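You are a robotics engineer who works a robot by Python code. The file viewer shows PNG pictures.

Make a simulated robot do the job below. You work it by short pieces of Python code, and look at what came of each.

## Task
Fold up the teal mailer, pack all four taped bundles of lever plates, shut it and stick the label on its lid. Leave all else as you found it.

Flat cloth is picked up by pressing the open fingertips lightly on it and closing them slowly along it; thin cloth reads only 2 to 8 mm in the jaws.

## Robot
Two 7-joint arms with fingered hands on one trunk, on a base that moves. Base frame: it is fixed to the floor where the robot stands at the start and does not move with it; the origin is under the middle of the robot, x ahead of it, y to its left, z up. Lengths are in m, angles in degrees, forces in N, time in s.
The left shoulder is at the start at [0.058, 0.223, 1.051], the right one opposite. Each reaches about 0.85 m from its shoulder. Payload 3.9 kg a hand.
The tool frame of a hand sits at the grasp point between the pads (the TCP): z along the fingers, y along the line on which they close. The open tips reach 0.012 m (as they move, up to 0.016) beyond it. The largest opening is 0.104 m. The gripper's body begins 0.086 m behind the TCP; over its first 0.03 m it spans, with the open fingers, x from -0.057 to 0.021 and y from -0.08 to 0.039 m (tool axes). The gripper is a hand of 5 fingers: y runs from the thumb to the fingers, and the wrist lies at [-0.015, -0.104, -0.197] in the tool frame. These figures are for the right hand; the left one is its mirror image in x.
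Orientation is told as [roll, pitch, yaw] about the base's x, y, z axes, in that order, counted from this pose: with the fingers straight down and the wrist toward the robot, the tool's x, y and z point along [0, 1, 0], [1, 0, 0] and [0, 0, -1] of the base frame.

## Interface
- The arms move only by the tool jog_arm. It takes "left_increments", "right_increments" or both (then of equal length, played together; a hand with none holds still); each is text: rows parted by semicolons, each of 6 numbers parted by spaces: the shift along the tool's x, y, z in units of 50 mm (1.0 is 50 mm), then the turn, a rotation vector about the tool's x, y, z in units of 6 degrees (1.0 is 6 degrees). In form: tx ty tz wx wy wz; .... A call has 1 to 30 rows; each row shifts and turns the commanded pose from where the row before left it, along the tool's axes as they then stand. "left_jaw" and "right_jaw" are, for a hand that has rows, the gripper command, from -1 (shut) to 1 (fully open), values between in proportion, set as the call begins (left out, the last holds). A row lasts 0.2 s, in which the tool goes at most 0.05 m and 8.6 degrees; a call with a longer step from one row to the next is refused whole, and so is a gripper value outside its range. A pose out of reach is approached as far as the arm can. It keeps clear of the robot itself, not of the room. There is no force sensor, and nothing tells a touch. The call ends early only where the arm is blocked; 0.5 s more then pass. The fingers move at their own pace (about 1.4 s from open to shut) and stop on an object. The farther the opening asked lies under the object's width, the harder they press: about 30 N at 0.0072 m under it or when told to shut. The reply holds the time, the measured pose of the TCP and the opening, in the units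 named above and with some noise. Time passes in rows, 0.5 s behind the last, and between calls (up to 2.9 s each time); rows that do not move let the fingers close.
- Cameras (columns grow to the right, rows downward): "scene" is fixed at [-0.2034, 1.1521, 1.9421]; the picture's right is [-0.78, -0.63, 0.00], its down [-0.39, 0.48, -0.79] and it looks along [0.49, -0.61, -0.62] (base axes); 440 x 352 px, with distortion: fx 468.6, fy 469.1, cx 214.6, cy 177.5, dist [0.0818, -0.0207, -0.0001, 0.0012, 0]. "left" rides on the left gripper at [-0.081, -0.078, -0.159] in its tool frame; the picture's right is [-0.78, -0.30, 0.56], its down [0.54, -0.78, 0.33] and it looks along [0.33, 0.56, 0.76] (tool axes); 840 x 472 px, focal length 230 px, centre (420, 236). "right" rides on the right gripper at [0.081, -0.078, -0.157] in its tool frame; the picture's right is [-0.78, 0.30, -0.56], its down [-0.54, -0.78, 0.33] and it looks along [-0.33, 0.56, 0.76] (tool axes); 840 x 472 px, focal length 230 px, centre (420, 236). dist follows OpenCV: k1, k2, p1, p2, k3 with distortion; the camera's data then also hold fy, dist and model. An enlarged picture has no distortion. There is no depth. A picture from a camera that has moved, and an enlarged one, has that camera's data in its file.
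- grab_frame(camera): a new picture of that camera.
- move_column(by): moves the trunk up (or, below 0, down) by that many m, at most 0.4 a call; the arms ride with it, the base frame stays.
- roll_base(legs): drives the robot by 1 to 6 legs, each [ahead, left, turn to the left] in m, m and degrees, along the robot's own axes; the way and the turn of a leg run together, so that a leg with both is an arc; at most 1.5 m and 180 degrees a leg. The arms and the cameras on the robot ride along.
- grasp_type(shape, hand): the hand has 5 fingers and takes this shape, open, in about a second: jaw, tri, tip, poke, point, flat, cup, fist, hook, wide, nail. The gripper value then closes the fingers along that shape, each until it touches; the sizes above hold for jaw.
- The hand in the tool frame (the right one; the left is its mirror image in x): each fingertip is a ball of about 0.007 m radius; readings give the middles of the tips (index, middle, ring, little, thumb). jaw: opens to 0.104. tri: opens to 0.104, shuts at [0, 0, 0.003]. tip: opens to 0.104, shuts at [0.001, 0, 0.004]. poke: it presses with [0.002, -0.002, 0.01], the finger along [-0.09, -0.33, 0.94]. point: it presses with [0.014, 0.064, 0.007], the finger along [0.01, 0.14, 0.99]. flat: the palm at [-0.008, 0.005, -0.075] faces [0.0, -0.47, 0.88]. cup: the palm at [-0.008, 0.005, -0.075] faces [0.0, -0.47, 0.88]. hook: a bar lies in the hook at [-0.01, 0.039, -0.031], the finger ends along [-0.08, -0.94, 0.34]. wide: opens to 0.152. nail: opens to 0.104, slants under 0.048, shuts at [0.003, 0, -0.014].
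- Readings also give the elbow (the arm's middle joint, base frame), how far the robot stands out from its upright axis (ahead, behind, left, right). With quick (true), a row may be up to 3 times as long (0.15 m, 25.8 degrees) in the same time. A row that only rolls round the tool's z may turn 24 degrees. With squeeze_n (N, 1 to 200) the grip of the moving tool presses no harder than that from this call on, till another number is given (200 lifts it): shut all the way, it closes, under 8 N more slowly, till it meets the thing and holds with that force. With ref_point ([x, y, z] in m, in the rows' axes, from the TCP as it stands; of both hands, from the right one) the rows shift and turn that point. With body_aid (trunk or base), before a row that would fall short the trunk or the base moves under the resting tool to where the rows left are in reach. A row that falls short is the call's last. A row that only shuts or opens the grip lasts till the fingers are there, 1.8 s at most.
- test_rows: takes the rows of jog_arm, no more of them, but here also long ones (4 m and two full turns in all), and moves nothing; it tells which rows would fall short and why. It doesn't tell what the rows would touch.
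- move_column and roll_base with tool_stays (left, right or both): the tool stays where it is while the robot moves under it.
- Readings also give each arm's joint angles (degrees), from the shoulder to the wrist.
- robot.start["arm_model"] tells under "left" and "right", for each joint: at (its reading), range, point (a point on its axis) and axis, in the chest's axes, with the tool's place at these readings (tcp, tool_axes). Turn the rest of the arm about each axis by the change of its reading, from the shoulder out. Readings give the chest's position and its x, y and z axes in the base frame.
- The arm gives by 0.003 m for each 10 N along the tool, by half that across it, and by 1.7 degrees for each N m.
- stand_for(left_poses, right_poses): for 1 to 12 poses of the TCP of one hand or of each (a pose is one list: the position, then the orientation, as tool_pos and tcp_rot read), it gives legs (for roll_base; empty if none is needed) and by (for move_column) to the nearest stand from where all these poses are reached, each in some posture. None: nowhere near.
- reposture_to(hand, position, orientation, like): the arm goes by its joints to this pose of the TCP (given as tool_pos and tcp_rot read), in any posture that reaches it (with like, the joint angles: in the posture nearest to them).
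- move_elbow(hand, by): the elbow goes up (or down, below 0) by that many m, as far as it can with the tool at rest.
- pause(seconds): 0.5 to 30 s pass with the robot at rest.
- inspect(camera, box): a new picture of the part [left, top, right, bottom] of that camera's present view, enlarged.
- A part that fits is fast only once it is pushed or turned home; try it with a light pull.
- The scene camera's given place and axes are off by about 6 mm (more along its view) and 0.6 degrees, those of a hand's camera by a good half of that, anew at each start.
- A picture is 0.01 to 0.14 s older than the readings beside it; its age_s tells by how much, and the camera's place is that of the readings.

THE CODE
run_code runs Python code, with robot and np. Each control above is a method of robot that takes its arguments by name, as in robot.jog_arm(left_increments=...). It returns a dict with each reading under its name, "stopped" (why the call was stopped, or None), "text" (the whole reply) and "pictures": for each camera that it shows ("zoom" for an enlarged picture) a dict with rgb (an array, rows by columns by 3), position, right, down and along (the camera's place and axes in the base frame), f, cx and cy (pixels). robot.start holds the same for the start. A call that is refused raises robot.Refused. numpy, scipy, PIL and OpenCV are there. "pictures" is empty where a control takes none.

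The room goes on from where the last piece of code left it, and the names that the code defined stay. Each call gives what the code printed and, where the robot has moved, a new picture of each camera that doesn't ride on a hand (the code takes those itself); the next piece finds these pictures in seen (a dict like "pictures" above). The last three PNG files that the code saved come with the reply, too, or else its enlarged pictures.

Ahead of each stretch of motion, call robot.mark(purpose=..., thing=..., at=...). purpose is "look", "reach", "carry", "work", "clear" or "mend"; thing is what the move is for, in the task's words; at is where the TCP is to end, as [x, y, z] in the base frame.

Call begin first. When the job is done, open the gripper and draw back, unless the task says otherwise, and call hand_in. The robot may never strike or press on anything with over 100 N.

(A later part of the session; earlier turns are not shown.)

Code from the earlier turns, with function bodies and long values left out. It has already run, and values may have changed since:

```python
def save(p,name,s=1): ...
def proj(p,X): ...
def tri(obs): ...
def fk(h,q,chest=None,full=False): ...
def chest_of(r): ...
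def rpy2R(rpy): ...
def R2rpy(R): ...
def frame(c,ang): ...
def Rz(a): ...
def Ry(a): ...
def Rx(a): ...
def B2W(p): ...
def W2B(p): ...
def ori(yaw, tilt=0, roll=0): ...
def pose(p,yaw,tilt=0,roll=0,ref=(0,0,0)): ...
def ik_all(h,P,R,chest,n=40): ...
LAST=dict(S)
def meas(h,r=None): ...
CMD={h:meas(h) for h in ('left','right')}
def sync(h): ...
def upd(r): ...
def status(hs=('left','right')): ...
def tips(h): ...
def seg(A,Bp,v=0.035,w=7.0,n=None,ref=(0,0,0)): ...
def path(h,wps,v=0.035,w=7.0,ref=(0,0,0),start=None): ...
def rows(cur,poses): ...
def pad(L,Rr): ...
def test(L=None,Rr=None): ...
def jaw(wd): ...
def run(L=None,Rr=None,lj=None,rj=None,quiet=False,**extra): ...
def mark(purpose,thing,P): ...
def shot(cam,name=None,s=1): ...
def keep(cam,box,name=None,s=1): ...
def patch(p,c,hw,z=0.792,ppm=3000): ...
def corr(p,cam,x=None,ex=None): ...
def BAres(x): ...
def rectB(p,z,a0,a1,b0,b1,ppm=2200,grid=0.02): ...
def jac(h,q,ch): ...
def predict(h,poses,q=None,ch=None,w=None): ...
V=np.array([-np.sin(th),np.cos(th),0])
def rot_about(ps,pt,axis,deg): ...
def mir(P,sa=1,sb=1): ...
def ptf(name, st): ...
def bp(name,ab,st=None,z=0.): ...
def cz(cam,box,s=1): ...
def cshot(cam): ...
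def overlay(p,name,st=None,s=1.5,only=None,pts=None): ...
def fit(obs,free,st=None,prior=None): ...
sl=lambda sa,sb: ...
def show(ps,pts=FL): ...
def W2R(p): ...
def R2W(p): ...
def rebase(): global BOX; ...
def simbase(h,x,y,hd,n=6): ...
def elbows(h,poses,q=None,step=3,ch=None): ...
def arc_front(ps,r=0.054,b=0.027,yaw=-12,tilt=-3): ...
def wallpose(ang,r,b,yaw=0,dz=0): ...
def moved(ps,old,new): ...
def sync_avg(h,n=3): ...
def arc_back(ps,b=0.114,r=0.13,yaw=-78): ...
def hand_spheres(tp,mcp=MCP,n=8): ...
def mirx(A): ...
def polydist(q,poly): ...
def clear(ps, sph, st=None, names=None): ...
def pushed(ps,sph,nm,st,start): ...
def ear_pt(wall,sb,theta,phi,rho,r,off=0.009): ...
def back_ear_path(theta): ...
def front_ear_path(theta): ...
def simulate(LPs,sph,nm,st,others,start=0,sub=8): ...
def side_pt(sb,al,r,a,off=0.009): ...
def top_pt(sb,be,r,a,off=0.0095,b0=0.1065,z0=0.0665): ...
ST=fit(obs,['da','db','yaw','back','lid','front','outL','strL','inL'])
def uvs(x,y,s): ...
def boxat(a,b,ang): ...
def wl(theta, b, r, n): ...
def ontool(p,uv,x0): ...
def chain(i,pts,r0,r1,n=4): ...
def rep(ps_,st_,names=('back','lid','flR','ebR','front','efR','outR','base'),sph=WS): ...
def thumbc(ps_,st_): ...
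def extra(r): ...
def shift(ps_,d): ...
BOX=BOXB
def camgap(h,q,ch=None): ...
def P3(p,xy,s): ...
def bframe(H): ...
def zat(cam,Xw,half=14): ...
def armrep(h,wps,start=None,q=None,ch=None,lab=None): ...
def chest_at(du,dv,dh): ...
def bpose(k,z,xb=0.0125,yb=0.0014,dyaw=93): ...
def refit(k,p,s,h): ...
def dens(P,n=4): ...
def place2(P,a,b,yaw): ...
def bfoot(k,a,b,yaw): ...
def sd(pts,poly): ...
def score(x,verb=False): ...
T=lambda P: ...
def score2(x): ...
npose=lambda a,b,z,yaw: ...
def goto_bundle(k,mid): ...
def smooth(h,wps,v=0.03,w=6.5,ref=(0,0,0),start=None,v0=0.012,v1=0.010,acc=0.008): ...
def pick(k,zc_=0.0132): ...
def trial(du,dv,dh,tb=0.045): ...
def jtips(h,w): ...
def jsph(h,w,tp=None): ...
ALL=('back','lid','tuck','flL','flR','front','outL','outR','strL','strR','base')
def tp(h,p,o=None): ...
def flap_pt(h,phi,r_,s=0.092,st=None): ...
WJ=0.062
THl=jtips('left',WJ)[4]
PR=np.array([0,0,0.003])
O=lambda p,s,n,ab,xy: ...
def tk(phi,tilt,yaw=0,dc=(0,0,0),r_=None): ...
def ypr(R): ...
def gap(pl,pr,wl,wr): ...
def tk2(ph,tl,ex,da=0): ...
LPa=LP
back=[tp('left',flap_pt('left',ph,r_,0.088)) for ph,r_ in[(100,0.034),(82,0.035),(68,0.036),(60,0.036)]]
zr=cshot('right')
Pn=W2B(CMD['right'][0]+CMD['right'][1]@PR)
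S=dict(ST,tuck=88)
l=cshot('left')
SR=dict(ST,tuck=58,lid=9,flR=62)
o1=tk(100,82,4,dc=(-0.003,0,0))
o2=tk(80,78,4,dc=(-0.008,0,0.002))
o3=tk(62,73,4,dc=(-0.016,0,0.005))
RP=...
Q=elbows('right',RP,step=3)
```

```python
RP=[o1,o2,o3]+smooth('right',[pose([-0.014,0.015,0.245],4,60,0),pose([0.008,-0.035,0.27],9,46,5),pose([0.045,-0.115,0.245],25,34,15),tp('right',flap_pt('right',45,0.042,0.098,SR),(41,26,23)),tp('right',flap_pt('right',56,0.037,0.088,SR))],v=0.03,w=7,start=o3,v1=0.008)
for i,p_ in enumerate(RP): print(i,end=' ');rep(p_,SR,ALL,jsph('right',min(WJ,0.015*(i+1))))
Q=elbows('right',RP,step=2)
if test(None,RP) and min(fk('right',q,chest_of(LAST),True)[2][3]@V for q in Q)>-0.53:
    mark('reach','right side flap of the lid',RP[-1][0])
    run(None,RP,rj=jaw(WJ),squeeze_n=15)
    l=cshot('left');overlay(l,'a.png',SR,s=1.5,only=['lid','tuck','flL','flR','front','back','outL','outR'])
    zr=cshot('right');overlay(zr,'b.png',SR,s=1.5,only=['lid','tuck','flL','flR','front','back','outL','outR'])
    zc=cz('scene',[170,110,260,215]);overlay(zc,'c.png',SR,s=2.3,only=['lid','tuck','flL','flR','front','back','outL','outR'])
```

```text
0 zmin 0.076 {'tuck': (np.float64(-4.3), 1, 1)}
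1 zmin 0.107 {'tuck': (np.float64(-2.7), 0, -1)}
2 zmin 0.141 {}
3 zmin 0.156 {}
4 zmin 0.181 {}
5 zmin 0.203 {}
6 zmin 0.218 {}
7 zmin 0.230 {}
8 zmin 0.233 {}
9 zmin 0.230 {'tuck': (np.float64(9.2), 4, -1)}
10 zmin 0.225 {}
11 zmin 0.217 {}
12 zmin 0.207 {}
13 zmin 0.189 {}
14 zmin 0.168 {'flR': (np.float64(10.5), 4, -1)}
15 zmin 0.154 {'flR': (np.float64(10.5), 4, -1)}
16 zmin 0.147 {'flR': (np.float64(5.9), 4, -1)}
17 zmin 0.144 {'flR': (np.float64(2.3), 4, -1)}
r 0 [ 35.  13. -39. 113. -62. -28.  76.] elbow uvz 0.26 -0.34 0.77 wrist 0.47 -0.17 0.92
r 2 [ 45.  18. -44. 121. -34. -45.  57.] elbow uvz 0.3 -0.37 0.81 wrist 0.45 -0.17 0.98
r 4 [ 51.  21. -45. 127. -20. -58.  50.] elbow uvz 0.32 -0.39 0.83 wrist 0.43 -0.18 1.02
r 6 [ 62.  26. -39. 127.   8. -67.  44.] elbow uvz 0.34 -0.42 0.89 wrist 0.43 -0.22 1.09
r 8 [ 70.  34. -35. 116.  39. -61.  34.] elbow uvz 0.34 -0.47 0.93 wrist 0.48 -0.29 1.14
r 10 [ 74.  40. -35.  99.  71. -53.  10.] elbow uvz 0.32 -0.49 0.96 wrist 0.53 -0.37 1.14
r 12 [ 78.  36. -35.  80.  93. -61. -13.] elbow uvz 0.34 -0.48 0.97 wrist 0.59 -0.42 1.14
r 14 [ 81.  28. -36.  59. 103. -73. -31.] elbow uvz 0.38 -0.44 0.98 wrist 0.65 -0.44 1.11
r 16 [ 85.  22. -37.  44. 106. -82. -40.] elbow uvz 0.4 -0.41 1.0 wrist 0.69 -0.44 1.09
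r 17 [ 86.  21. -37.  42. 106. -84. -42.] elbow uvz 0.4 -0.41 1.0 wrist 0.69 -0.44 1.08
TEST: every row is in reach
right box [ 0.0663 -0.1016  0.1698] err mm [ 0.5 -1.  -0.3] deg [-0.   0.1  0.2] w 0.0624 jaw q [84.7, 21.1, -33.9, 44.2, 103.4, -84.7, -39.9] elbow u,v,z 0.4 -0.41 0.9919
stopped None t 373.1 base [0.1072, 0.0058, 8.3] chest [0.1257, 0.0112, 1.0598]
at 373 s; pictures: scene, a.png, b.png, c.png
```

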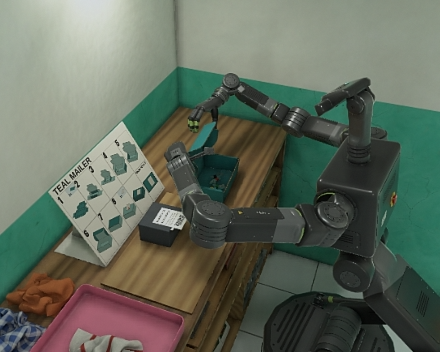

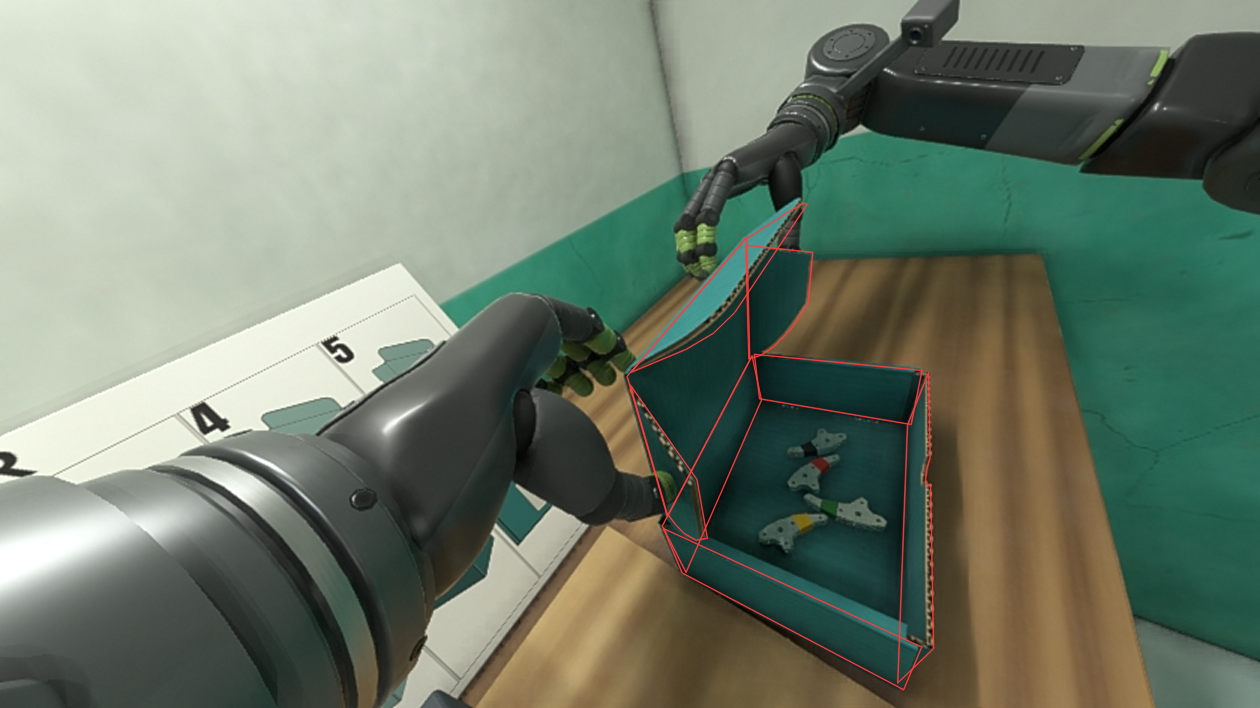

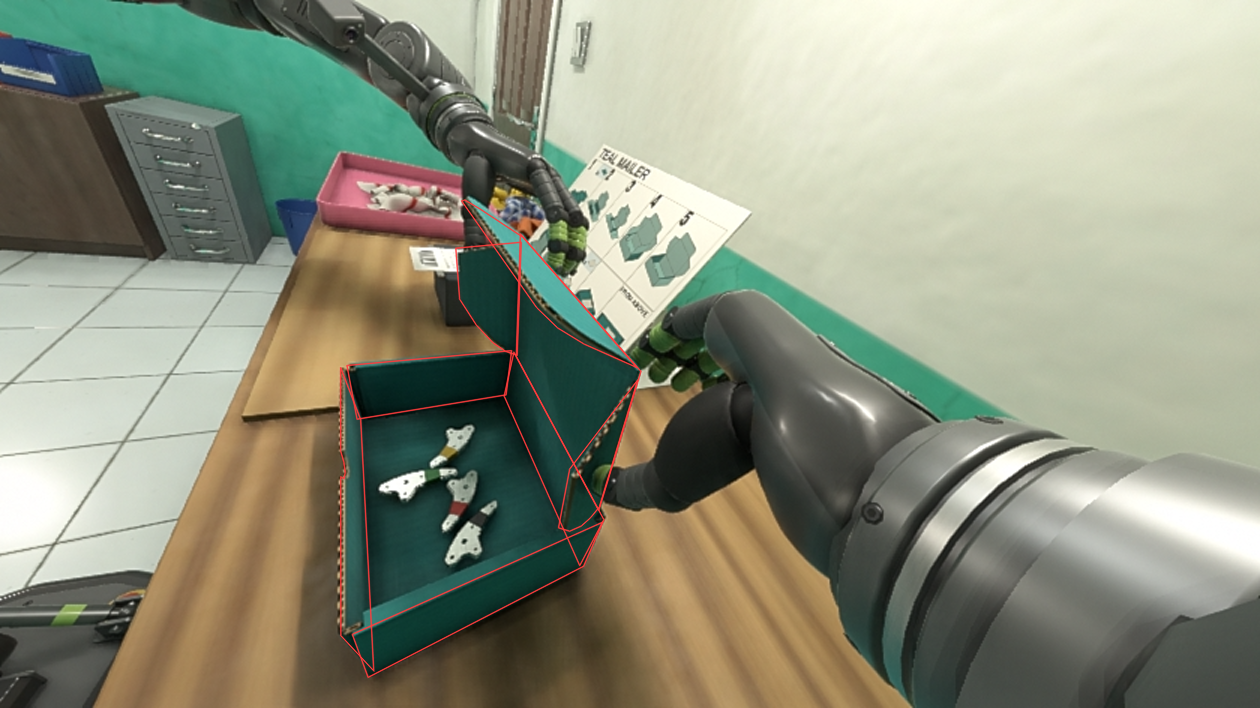

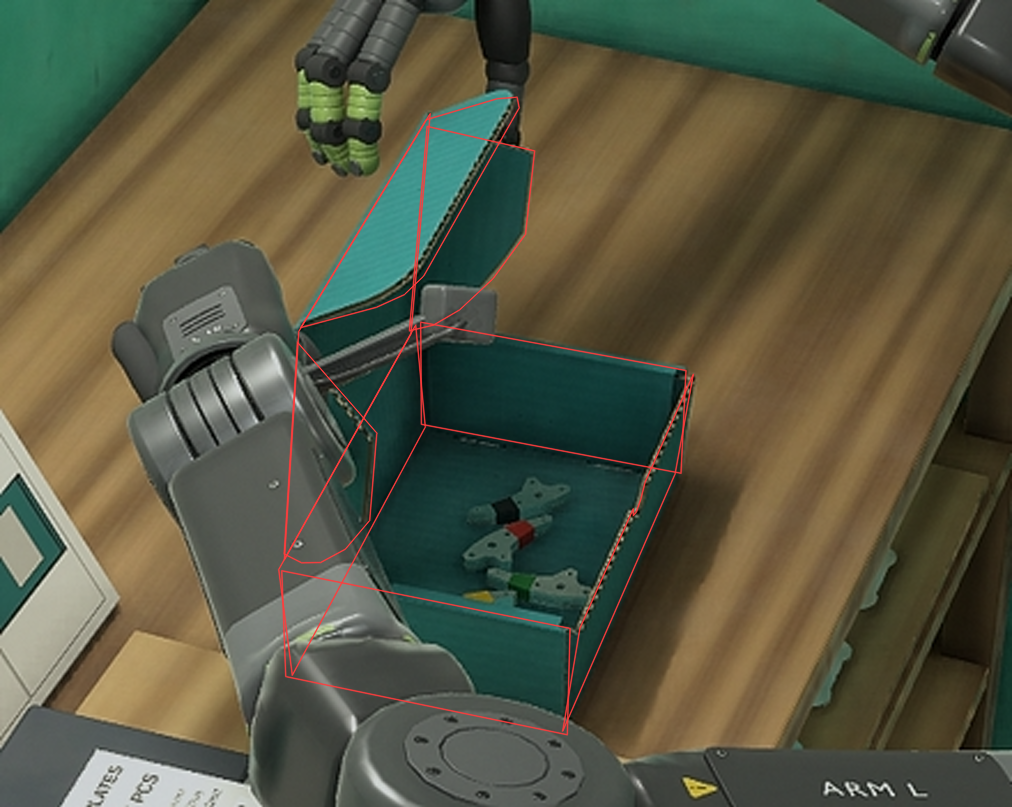

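```python
ST.update(SR);ST.update(tuck=55,flL=58,flR=61)
def stat(theta,phi=102,back=None,**k):
    bk=back if back is not None else float(np.interp(theta,[46,80],[88,85.7]))
    return dict(ST,back=bk,lid=180-bk-theta,flL=phi,flR=phi,**k)
plan=[(85.3,70,0.037,0.088),(85.3,83,0.036,0.088),(85,95,0.036,0.088),(84,102,0.036,0.088),(79,103,0.037,0.088),(73,103,0.039,0.087),(66,103,0.041,0.087),(59,102,0.042,0.086),(52,102,0.043,0.086),(46,102,0.043,0.086)]
LP=[];RP=[]
for th_,ph,r_,s_ in plan:
    S=stat(th_,ph);LP.append(tp('left',flap_pt('left',ph,r_,s_,S)));RP.append(tp('right',flap_pt('right',ph,r_,s_,S)))
    print(th_,W2B(LP[-1][0]+LP[-1][1]@THl).round(4),gap(LP[-1],RP[-1],WJ,WJ),end=' ');rep(LP[-1],S,ALL,jsph('left',WJ))
Q=elbows('right',RP,step=3);print([camgap('right',q) for q in Q]);Q=elbows('left',LP,step=3);test(LP,RP)
print(robot.test_rows(left_increments='0 0 0 0 0 0',right_increments='0 0 0 0 0 0')['text']);print(B2W(tips('left')).round(4)[4],B2W(tips('right')).round(4)[4],CMD['left'][0]+CMD['left'][1]@np.array(LAST['left_fingertips'][4]),CMD['right'][0]+CMD['right'][1]@np.array(LAST['right_fingertips'][4]))
```

```text
85.3 [0.035  0.117  0.1511] 0.114 zmin 0.144 {'lid': (np.float64(6.8), 0, -1), 'tuck': (np.float64(11.0), 0, -1), 'flL': (np.float64(-1.5), 4, -1)}
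85.3 [0.0324 0.1091 0.1509] 0.098 zmin 0.143 {'lid': (np.float64(4.3), 0, -1), 'tuck': (np.float64(8.5), 0, -1), 'flL': (np.float64(-1.5), 4, -1)}
85 [0.0303 0.1016 0.1506] 0.083 zmin 0.143 {'lid': (np.float64(2.8), 0, -1), 'tuck': (np.float64(7.3), 0, -1), 'flL': (np.float64(-1.5), 4, -1)}
84 [0.0287 0.0971 0.1497] 0.074 zmin 0.142 {'lid': (np.float64(3.1), 0, -1), 'tuck': (np.float64(8.1), 0, -1), 'flL': (np.float64(-1.5), 4, -1)}
79 [0.0205 0.0962 0.1453] 0.072 zmin 0.138 {'lid': (np.float64(4.5), 0, -1), 'flL': (np.float64(-1.5), 4, -1)}
73 [0.0105 0.0958 0.1377] 0.072 zmin 0.130 {'lid': (np.float64(4.8), 0, -1), 'flL': (np.float64(-1.5), 4, -1)}
66 [-0.0001  0.0953  0.1287] 0.071 zmin 0.121 {'lid': (np.float64(4.9), 0, -1), 'flL': (np.float64(-1.5), 4, -1)}
59 [-0.008   0.0959  0.1179] 0.072 zmin 0.110 {'lid': (np.float64(5.0), 0, -1), 'flL': (np.float64(-1.5), 4, -1)}
52 [-0.0151  0.0957  0.1071] 0.071 zmin 0.100 {'lid': (np.float64(4.4), 0, -1), 'flL': (np.float64(-1.5), 4, -1)}
46 [-0.0193  0.0957  0.0978] 0.071 zmin 0.090 {'lid': (np.float64(4.0), 0, -1), 'flL': (np.float64(-1.5), 4, -1)}
r 0 [ 83.  22. -34.  48. 103. -84. -38.] elbow uvz 0.4 -0.41 0.98 wrist 0.69 -0.43 1.08
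r 3 [ 80.  22. -34.  54. 103. -81. -34.] elbow uvz 0.4 -0.41 0.97 wrist 0.68 -0.41 1.08
r 6 [ 74.  27. -33.  66. 103. -79. -31.] elbow uvz 0.37 -0.43 0.94 wrist 0.65 -0.41 1.06
r 9 [ 68.  29. -32.  72. 104. -77. -31.] elbow uvz 0.35 -0.44 0.92 wrist 0.63 -0.41 1.03
[0.092, 0.094, 0.095, 0.096, 0.097, 0.098, 0.099, 0.1, 0.1, 0.1]
l 0 [ 120.   45. -114.   96.  126.  -15.    0.] elbow uvz 0.46 0.36 1.13 wrist 0.65 0.13 1.08
l 3 [ 122.   41. -117.   96.  125.  -11.    4.] elbow uvz 0.47 0.35 1.14 wrist 0.64 0.11 1.08
l 6 [ 128.   40. -128.  103.  123.   -1.   10.] elbow uvz 0.46 0.34 1.17 wrist 0.61 0.1 1.06
l 9 [ 131.   37. -137.  107.  124.    8.   10.] elbow uvz 0.46 0.33 1.18 wrist 0.59 0.1 1.03
TEST: every row is in reach
every row is in reach
left fingertips at the last pose, as now bent (base frame): [[0.724, 0.149, 0.985], [0.732, 0.162, 0.978], [0.741, 0.177, 0.975], [0.748, 0.194, 0.98], [0.662, 0.182, 0.951]]
right fingertips at the last pose, as now bent (base frame): [[0.776, 0.019, 0.984], [0.792, 0.017, 0.978], [0.808, 0.012, 0.976], [0.825, 0.005, 0.981], [0.755, -0.046, 0.951]]
[0.6638 0.1818 0.9524] [ 0.7566 -0.047   0.951 ] [0.6611 0.1802 0.9501] [ 0.7557 -0.0462  0.9512]
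at 373 s; pictures: scene
```

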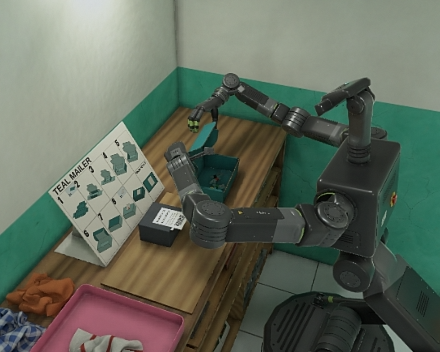

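```python
LPa,RPa=LP,RP
mark('work','lid of the teal mailer (shut it with its side flaps inside)',RPa[-1][0])
run(LPa[:5],RPa[:5]);print(tips('left')[[0,4]].round(4),tips('right')[[0,4]].round(4))
S=stat(79,103)
l=cz('left',[330,130,660,470]);overlay(l,'a.png',S,s=1.5,only=['lid','tuck','flL','flR','front','back','outL','outR'])
zr=cz('right',[180,110,510,460]);overlay(zr,'b.png',S,s=1.5,only=['lid','tuck','flL','flR','front','back','outL','outR'])
```

```text
left box [0.0488 0.0739 0.1644] err mm [3.2 1.3 0.7] deg [-0.1  0.2  0.1] w 0.0631 jaw q [123.0, 42.1, -118.8, 98.0, 123.5, -9.9, 6.2] elbow u,v,z 0.46 0.35 1.1456
right box [ 0.0456 -0.0745  0.1636] err mm [ 0.1 -1.8 -0.1] deg [-0.1  0.1  0. ] w 0.0619 jaw q [78.5, 23.6, -33.5, 58.6, 102.5, -80.8, -32.2] elbow u,v,z 0.39 -0.42 0.9633
stopped None t 374.5 base [0.1072, 0.0058, 8.3] chest [0.1256, 0.0107, 1.0599]
[[0.0689 0.0436 0.1793]
 [0.0248 0.0967 0.1455]] [[ 0.0642 -0.0453  0.1781]
 [ 0.0198 -0.0985  0.1443]]
at 375 s; pictures: scene, a.png, b.png
```

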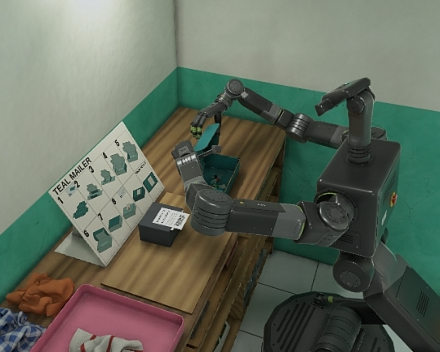

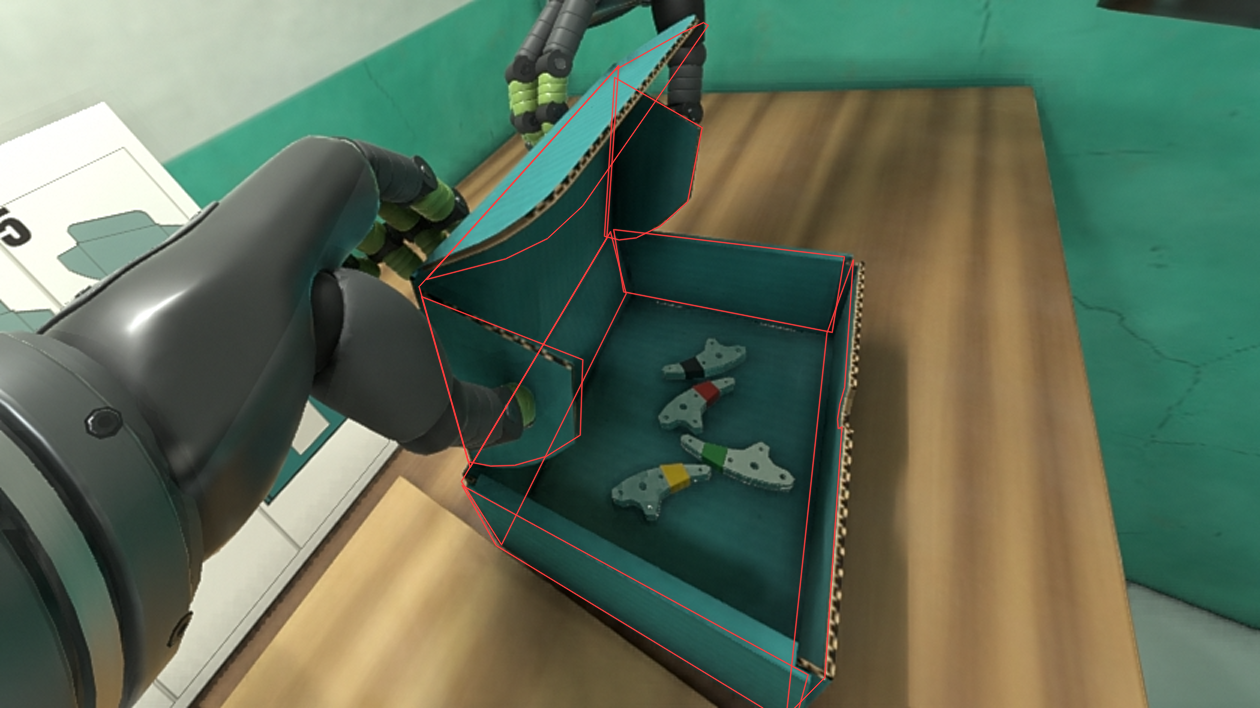

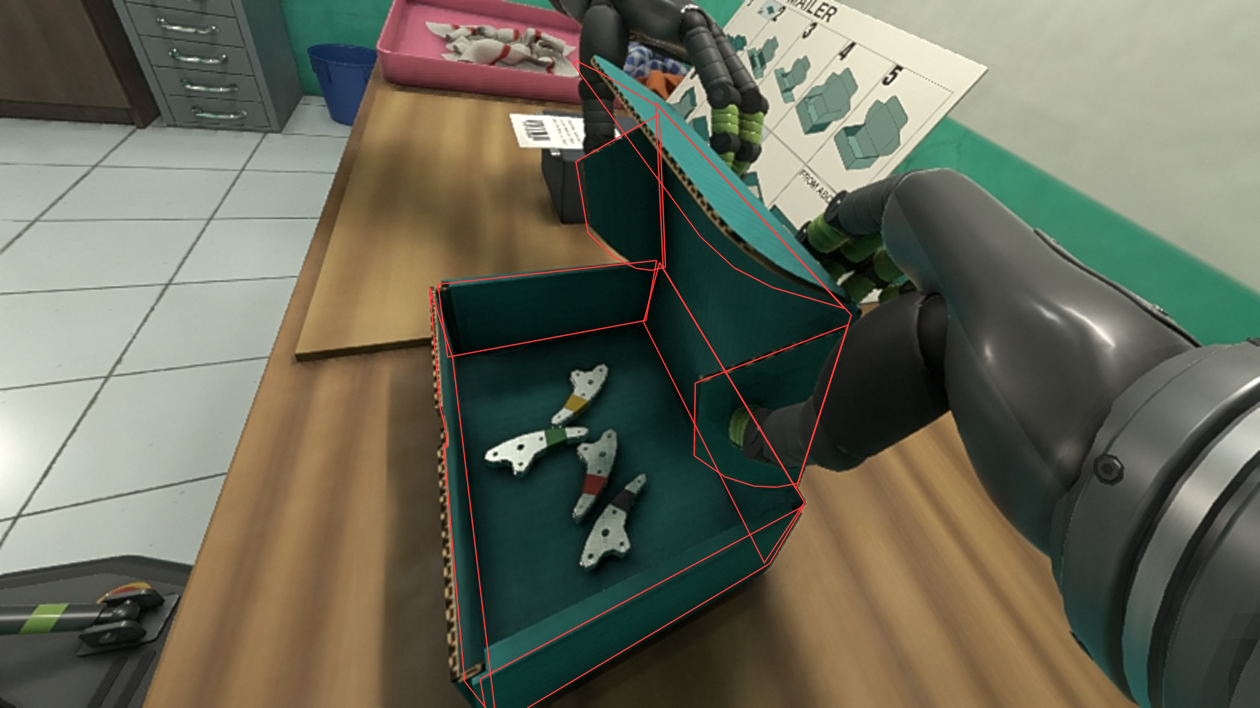

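```python
run([shift(p_,[-0.002,-0.001,0]) for p_ in LPa[5:]],[shift(p_,[0,0.001,0]) for p_ in RPa[5:]]);print(tips('left')[[0,4]].round(4),tips('right')[[0,4]].round(4))
ST['tuck']=51;S=stat(46,101)
l=cz('left',[330,130,660,470]);overlay(l,'a.png',S,s=1.5,only=['lid','tuck','flL','flR','front','back','outL','outR'])
zr=cz('right',[180,110,510,460]);overlay(zr,'b.png',S,s=1.5,only=['lid','tuck','flL','flR','front','back','outL','outR'])
zc=cz('scene',[170,110,260,215]);overlay(zc,'c.png',S,s=2.3,only=['lid','tuck','flL','flR','front','back','outL','outR'])
```

```text
left box [0.0058 0.0721 0.1173] err mm [2.  1.1 1. ] deg [-0.2  0.3  0.1] w 0.0619 jaw q [131.4, 36.8, -137.8, 108.1, 123.5, 8.4, 11.3] elbow u,v,z 0.46 0.33 1.1863
right box [ 0.0044 -0.0724  0.1166] err mm [-1.3 -1.3  0.3] deg [-0.1  0.1 -0.1] w 0.0656 jaw q [68.1, 29.8, -33.0, 72.7, 104.0, -76.2, -30.1] elbow u,v,z 0.35 -0.45 0.9171
stopped None t 376.2 base [0.1073, 0.0058, 8.3] chest [0.1256, 0.0102, 1.0603]
[[ 0.0263  0.042   0.1327]
 [-0.0197  0.0954  0.0976]] [[ 0.0246 -0.0415  0.1322]
 [-0.0214 -0.0961  0.0966]]
at 376 s; pictures: scene, a.png, b.png, c.png
```

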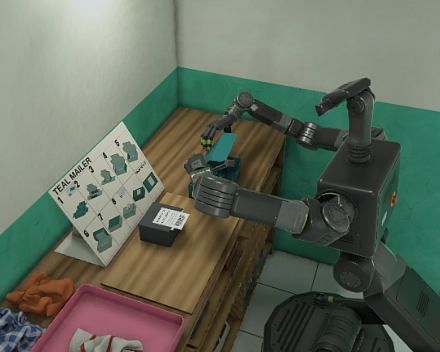

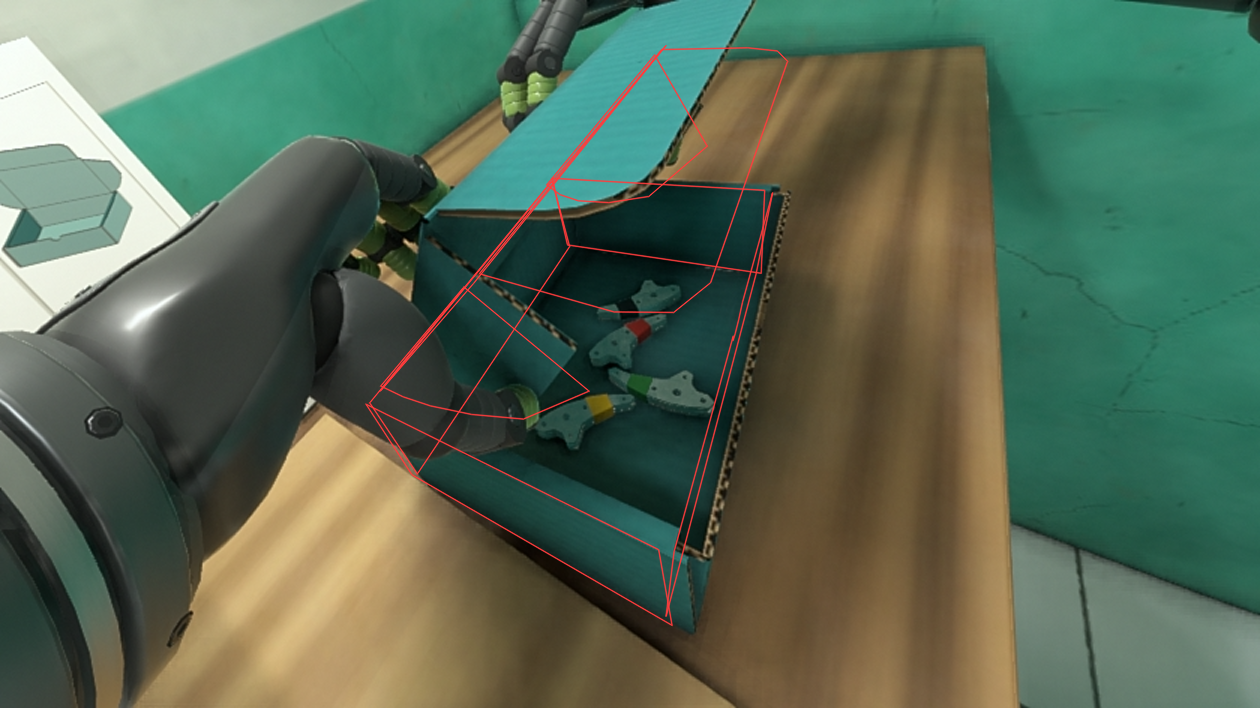

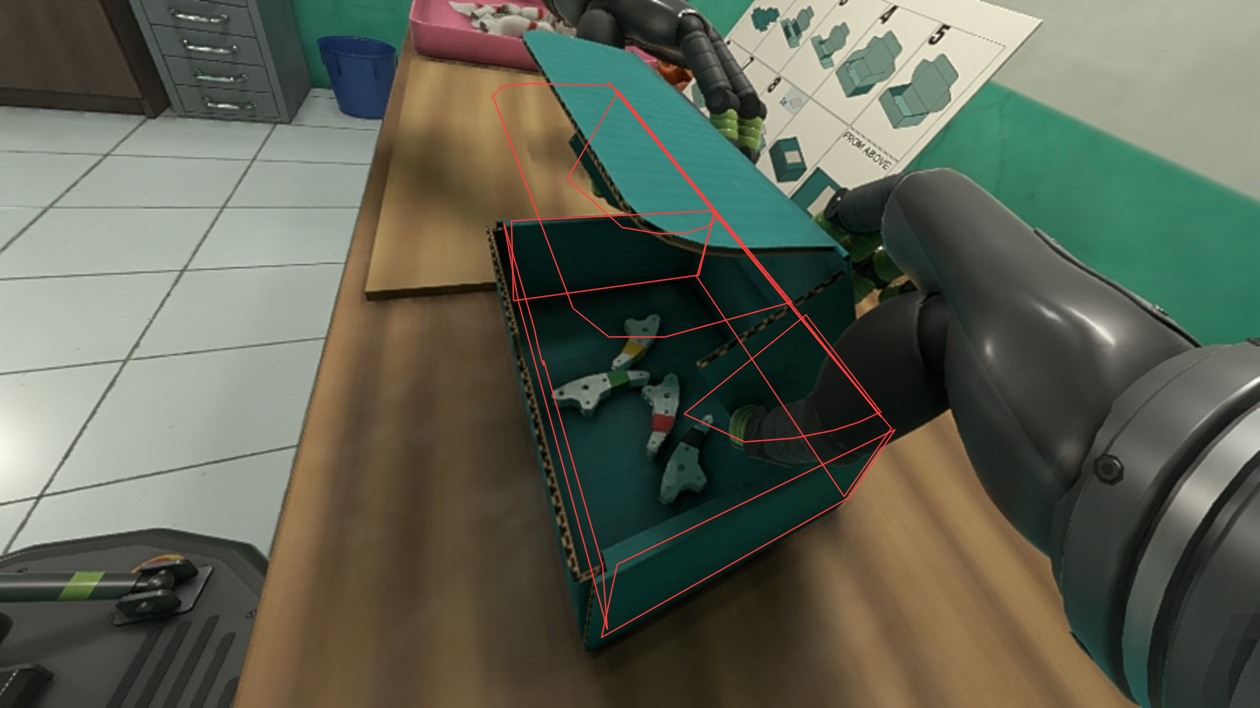

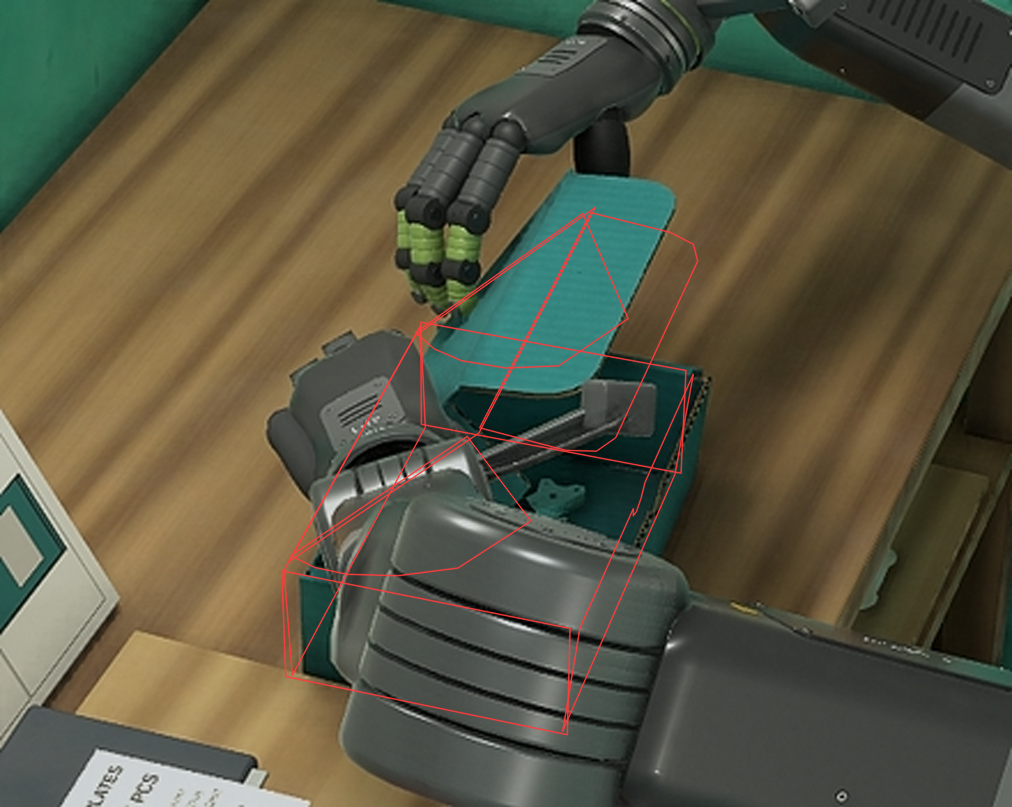

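```python
save(l,'a.png',2.0);save(zr,'b.png',2.0)
```

```text
at 376 s; pictures: a.png, b.png
```

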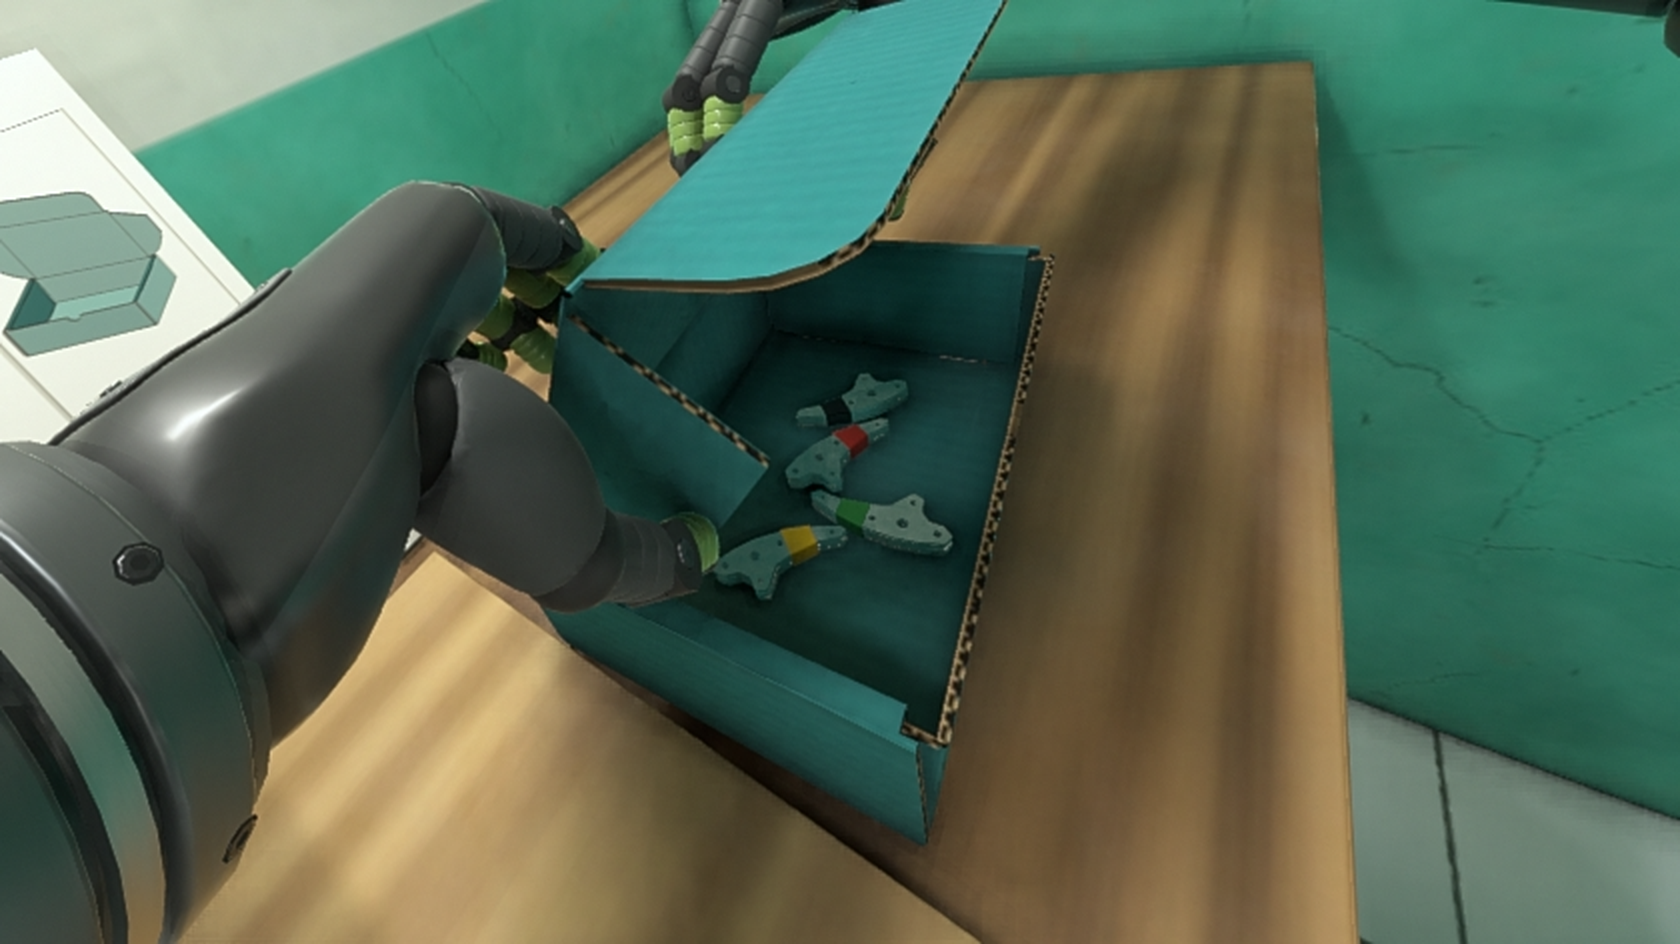

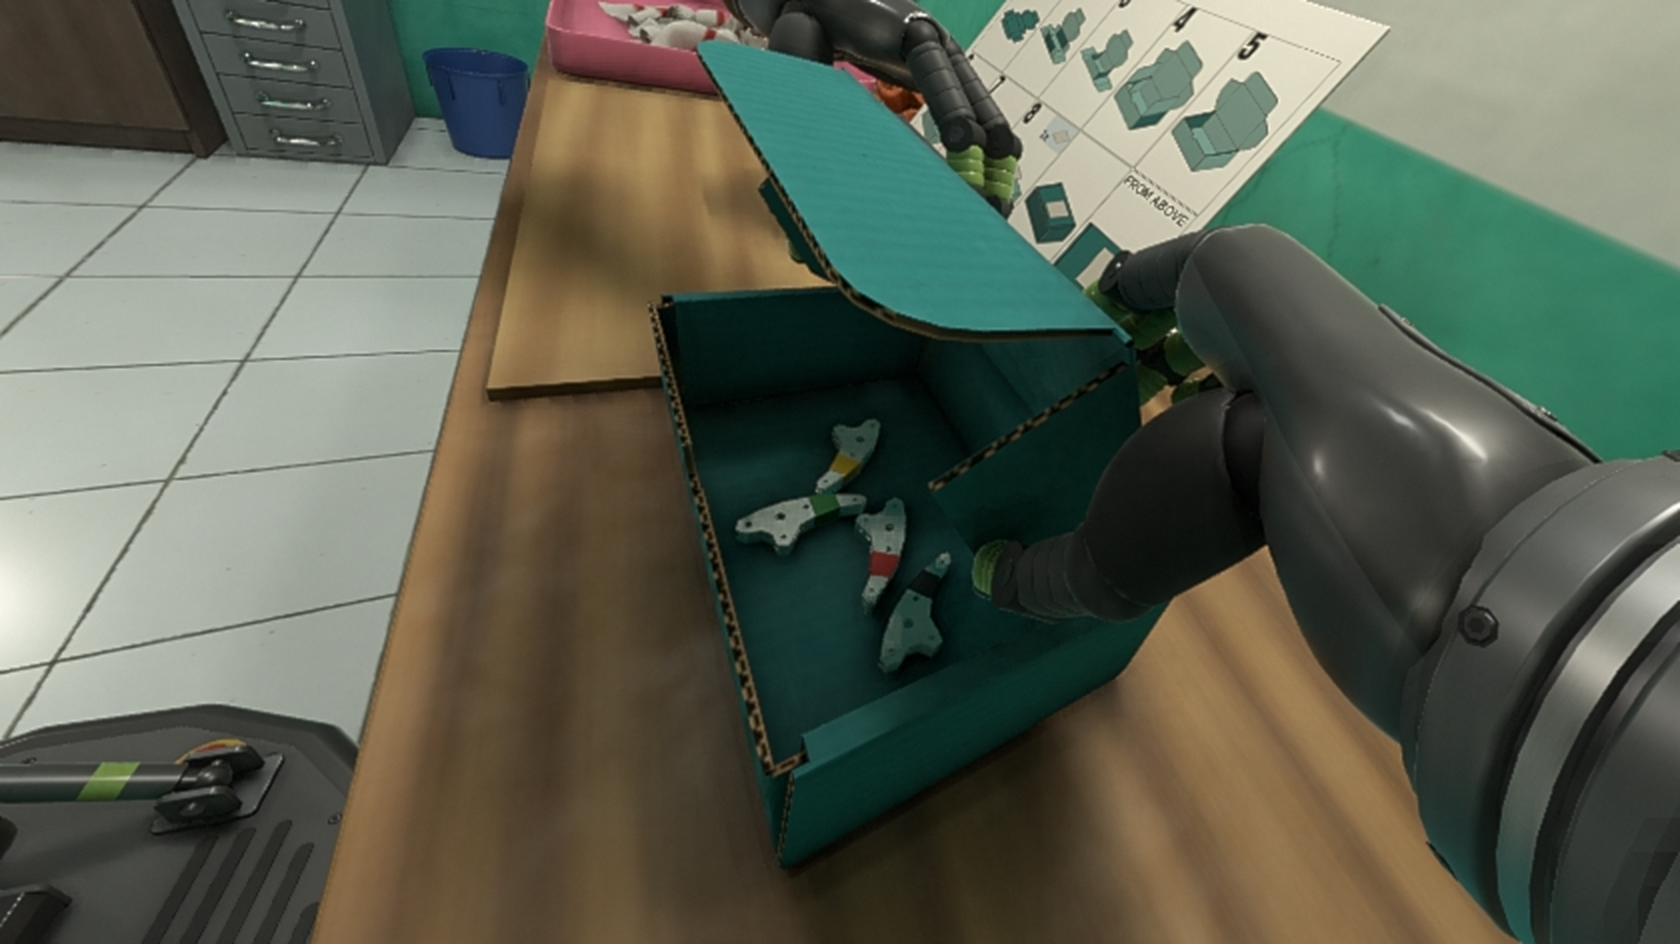

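```python
obs=[O(l,2,'front',(-0.1355,0.1055),(945,745)),O(l,2,'front',(-0.1355,-0.1055),(1051,258)),O(l,2,'base',(-0.0695,0.1085),(926,843)),O(l,2,'lid',(0.27,0.0975),(564,294)),O(l,2,'flL',(0.246,0.1535),(768,464)),O(l,2,'flL',(0.195,0.1535),(724,524)),O(l,2,'flR',(0.246,-0.1535),(936,141)),O(l,2,'tuck',(0.3295,0.075),(868,240)),
O(zr,2,'front',(-0.1355,0.1055),(652,305)),O(zr,2,'front',(-0.1355,-0.1055),(768,772)),O(zr,2,'base',(-0.0695,-0.1085),(788,868)),O(zr,2,'base',(0.0695,-0.1085),(1120,675)),O(zr,2,'lid',(0.27,-0.0975),(1134,347)),O(zr,2,'flR',(0.246,-0.1535),(931,487)),O(zr,2,'flR',(0.195,-0.1535),(974,552)),O(zr,2,'flL',(0.246,0.1535),(759,188)),O(zr,2,'tuck',(0.3295,-0.075),(840,285)),
O(zc,2.3,'front',(-0.1355,-0.1055),(708,379)),O(zc,2.3,'lid',(0.27,-0.0975),(572,172)),O(zc,2.3,'lid',(0.27,0.0975),(452,392)),O(zc,2.3,'base',(0.0695,0.1085),(304,674)),O(zc,2.3,'back',(0.1345,0.1055),(298,574))]
S1=fit(obs,['da','db','yaw','dz','pitch','back','front','lid','tuck','flL','flR'],stat(57,101))
ST.update(S1);ST.update(dz=0,pitch=0);rebase();print('theta',180-ST['back']-ST['lid'])
def lidco(X,st=None):
    R,t=ptf('lid',st or ST);Y=(np.asarray(X)-t)@R;return np.c_[Y[:,0]-0.1345,Y[:,1],-Y[:,2]].round(4)
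for h in('left','right'): print(h,'s,b,n',lidco(tips(h)).tolist(),ypr(CMD[h][1]))
overlay(l,'a.png',s=1.5,only=['lid','tuck','flL','flR','front','back','outL','outR']);overlay(zr,'b.png',s=1.5,only=['lid','tuck','flL','flR','front','back','outL','outR'])
```

```text
{'da': -0.0076, 'db': -0.0013, 'yaw': 0.1, 'dz': -0.0006, 'pitch': 0.5, 'back': 90.6, 'front': 83.9, 'lid': 30.3, 'tuck': 52.8, 'flL': 101.0, 'flR': 104.7} res mm [2.  0.3 2.4 1.5 3.  4.4 0.3 0.9 1.4 1.6 1.5 0.6 0.3 1.8 3.  0.9 0.5 1.  0.9 1.4 1.9 4.3]
box in room [0.0135 0.1625 0.    ] 4.4
theta 59.04675111042919
left s,b,n [[0.0749, 0.0433, 0.0056], [0.0618, 0.052, 0.0126], [0.0534, 0.063, 0.0223], [0.0506, 0.0758, 0.0374], [0.0685, 0.0967, -0.0518]] [-45.1  25.  -25. ]
right s,b,n [[0.0754, -0.0402, 0.0037], [0.0624, -0.0504, 0.0108], [0.054, -0.0603, 0.0211], [0.0513, -0.0736, 0.0343], [0.0686, -0.0948, -0.0541]] [44.9 25.  25. ]
at 376 s; pictures: a.png, b.png
```

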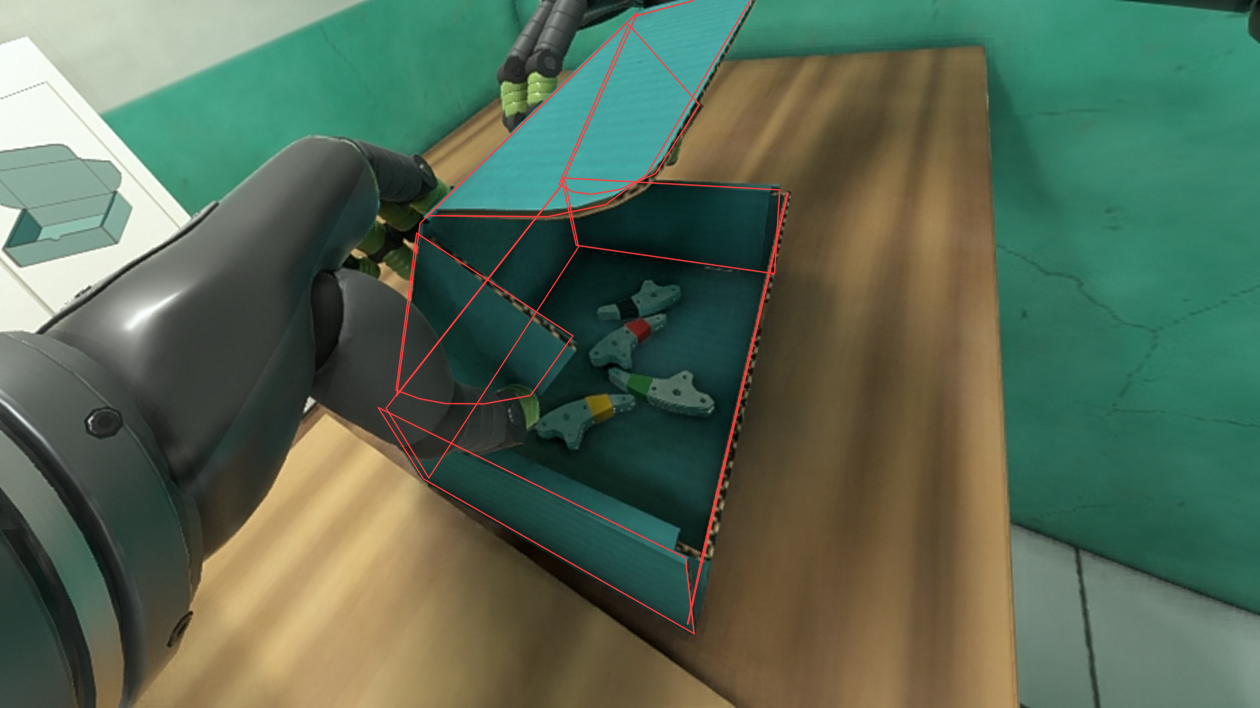

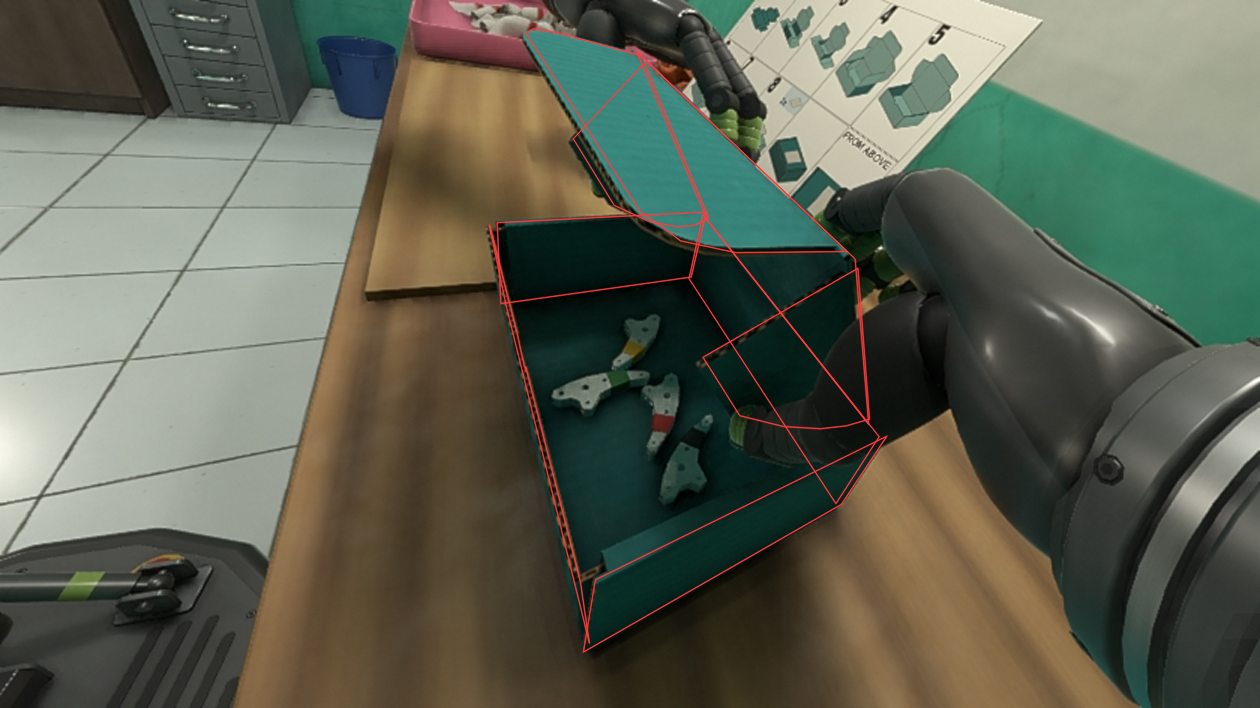

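```python
def stat(theta,phi=102,**k): return dict(ST,back=90.,lid=90.-theta,flL=phi,flR=phi,**k)
TI={h:np.array(LAST[h+'_fingertips']) for h in('left','right')}
def lidpose(h,theta,s,o,bt,n=0.0045):
    sg=1 if h=='left' else -1;R=ori(-sg*o[0],o[1],-sg*o[2]);X=bp('lid',(0.1345+s,0),stat(theta),z=-n)
    d=Rz(BOX['ang']).T@R@(TI[h][4]-TI[h][0]);X[1]=sg*bt-d[1]
    return B2W(X)-R@TI[h][0],R
print(bp('lid',[(0.1345,0)],stat(59)),bp('lid',[(0.1345,0)]))
plan=[(57.5,0.076,(48,23,25),0.0962),(54.5,0.077,(52,21,25),0.0962),(51,0.078,(54,19.5,25),0.0962),(47,0.078,(54,19,25),0.0962),(43,0.078,(54,19,25),0.0962)]
LP=[shift(lidpose('left',*p_),[-0.0015,-0.0005,-0.0005]) for p_ in plan];RP=[shift(lidpose('right',*p_),[0.001,0.001,0]) for p_ in plan]
for p_,a,b in zip(plan,LP,RP):
    S=stat(p_[0]);print(p_[0],gap(a,b,WJ,WJ),lidco(W2B(a[0]+TI['left']@a[1].T),S)[[0,1,4]].tolist(),W2B(a[0]+a[1]@TI['left'][4]).round(4))
print(W2B(CMD['left'][0]).round(4),W2B(LP[0][0]).round(4),W2B(CMD['right'][0]).round(4),W2B(RP[0][0]).round(4))
Q=elbows('right',RP,step=2);print([camgap('right',q) for q in Q])
if test(LP,RP):
    run(LP,RP)
    S=stat(43,101)
    for h in('left','right'): print(h,'s,b,n',lidco(tips(h),S)[[0,1,4]].tolist())
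    l=cz('left',[330,130,660,470]);overlay(l,'a.png',S,s=1.5,only=['lid','tuck','flL','flR','front','back','outL','outR'])
    zr=cz('right',[180,110,510,460]);overlay(zr,'b.png',S,s=1.5,only=['lid','tuck','flL','flR','front','back','outL','outR'])
    zc=cz('scene',[170,110,260,215]);overlay(zc,'c.png',S,s=2.3,only=['lid','tuck','flL','flR','front','back','outL','outR'])
```

```text
[[0.0684 0.     0.0656]] [[0.0677 0.     0.0656]]
57.5 0.065 [[0.0764, 0.039, 0.003], [0.0629, 0.0472, 0.0098], [0.0723, 0.0957, -0.0515]] [-0.0138  0.0957  0.0989]
54.5 0.057 [[0.0775, 0.0352, 0.003], [0.0633, 0.0427, 0.0094], [0.0763, 0.0957, -0.0474]] [-0.0144  0.0957  0.1001]
51 0.053 [[0.0786, 0.0332, 0.003], [0.0639, 0.0404, 0.0086], [0.0809, 0.0957, -0.0448]] [-0.0172  0.0957  0.1001]
47 0.053 [[0.0787, 0.033, 0.0031], [0.0637, 0.0403, 0.0076], [0.0849, 0.0957, -0.0442]] [-0.0216  0.0957  0.0974]
43 0.053 [[0.0788, 0.033, 0.0031], [0.0635, 0.0403, 0.0066], [0.0883, 0.0957, -0.0436]] [-0.0256  0.0957  0.0937]
[0.0115 0.0723 0.1163] [0.0108 0.0705 0.1174] [ 0.0133 -0.0698  0.1163] [ 0.0136 -0.0697  0.1177]
r 0 [ 71.  28. -34.  68. 105. -80. -33.] elbow uvz 0.36 -0.44 0.93 wrist 0.64 -0.41 1.04
r 2 [ 75.  26. -37.  62. 105. -87. -36.] elbow uvz 0.38 -0.43 0.94 wrist 0.66 -0.4 1.04
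r 4 [ 73.  27. -37.  65. 105. -86. -35.] elbow uvz 0.37 -0.43 0.94 wrist 0.65 -0.4 1.04
[0.097, 0.093, 0.092, 0.092, 0.093]
TEST: every row is in reach
left box [-0.0012  0.0666  0.1106] err mm [ 1.9 -0.5  0.9] deg [-0.1 -0.1  0.2] w 0.0579 jaw q [114.1, 43.2, -112.2, 102.4, 118.7, -16.5, 4.2] elbow u,v,z 0.47 0.35 1.1105
right box [-0.0003 -0.0687  0.1114] err mm [-0.2 -2.5  1.4] deg [ 0.1 -0.1  0. ] w 0.0543 jaw q [73.0, 27.0, -36.2, 66.0, 105.0, -86.4, -34.1] elbow u,v,z 0.37 -0.43 0.9361
stopped None t 377.8 base [0.1073, 0.0058, 8.3] chest [0.1259, 0.0107, 1.0602]
left s,b,n [[0.0786, 0.0351, 0.0035], [0.0641, 0.0423, 0.0067], [0.0868, 0.0922, -0.0397]]
right s,b,n [[0.0781, -0.0364, 0.0037], [0.0645, -0.0462, 0.0064], [0.0867, -0.0965, -0.0386]]
at 378 s; pictures: scene, a.png, b.png, c.png
```

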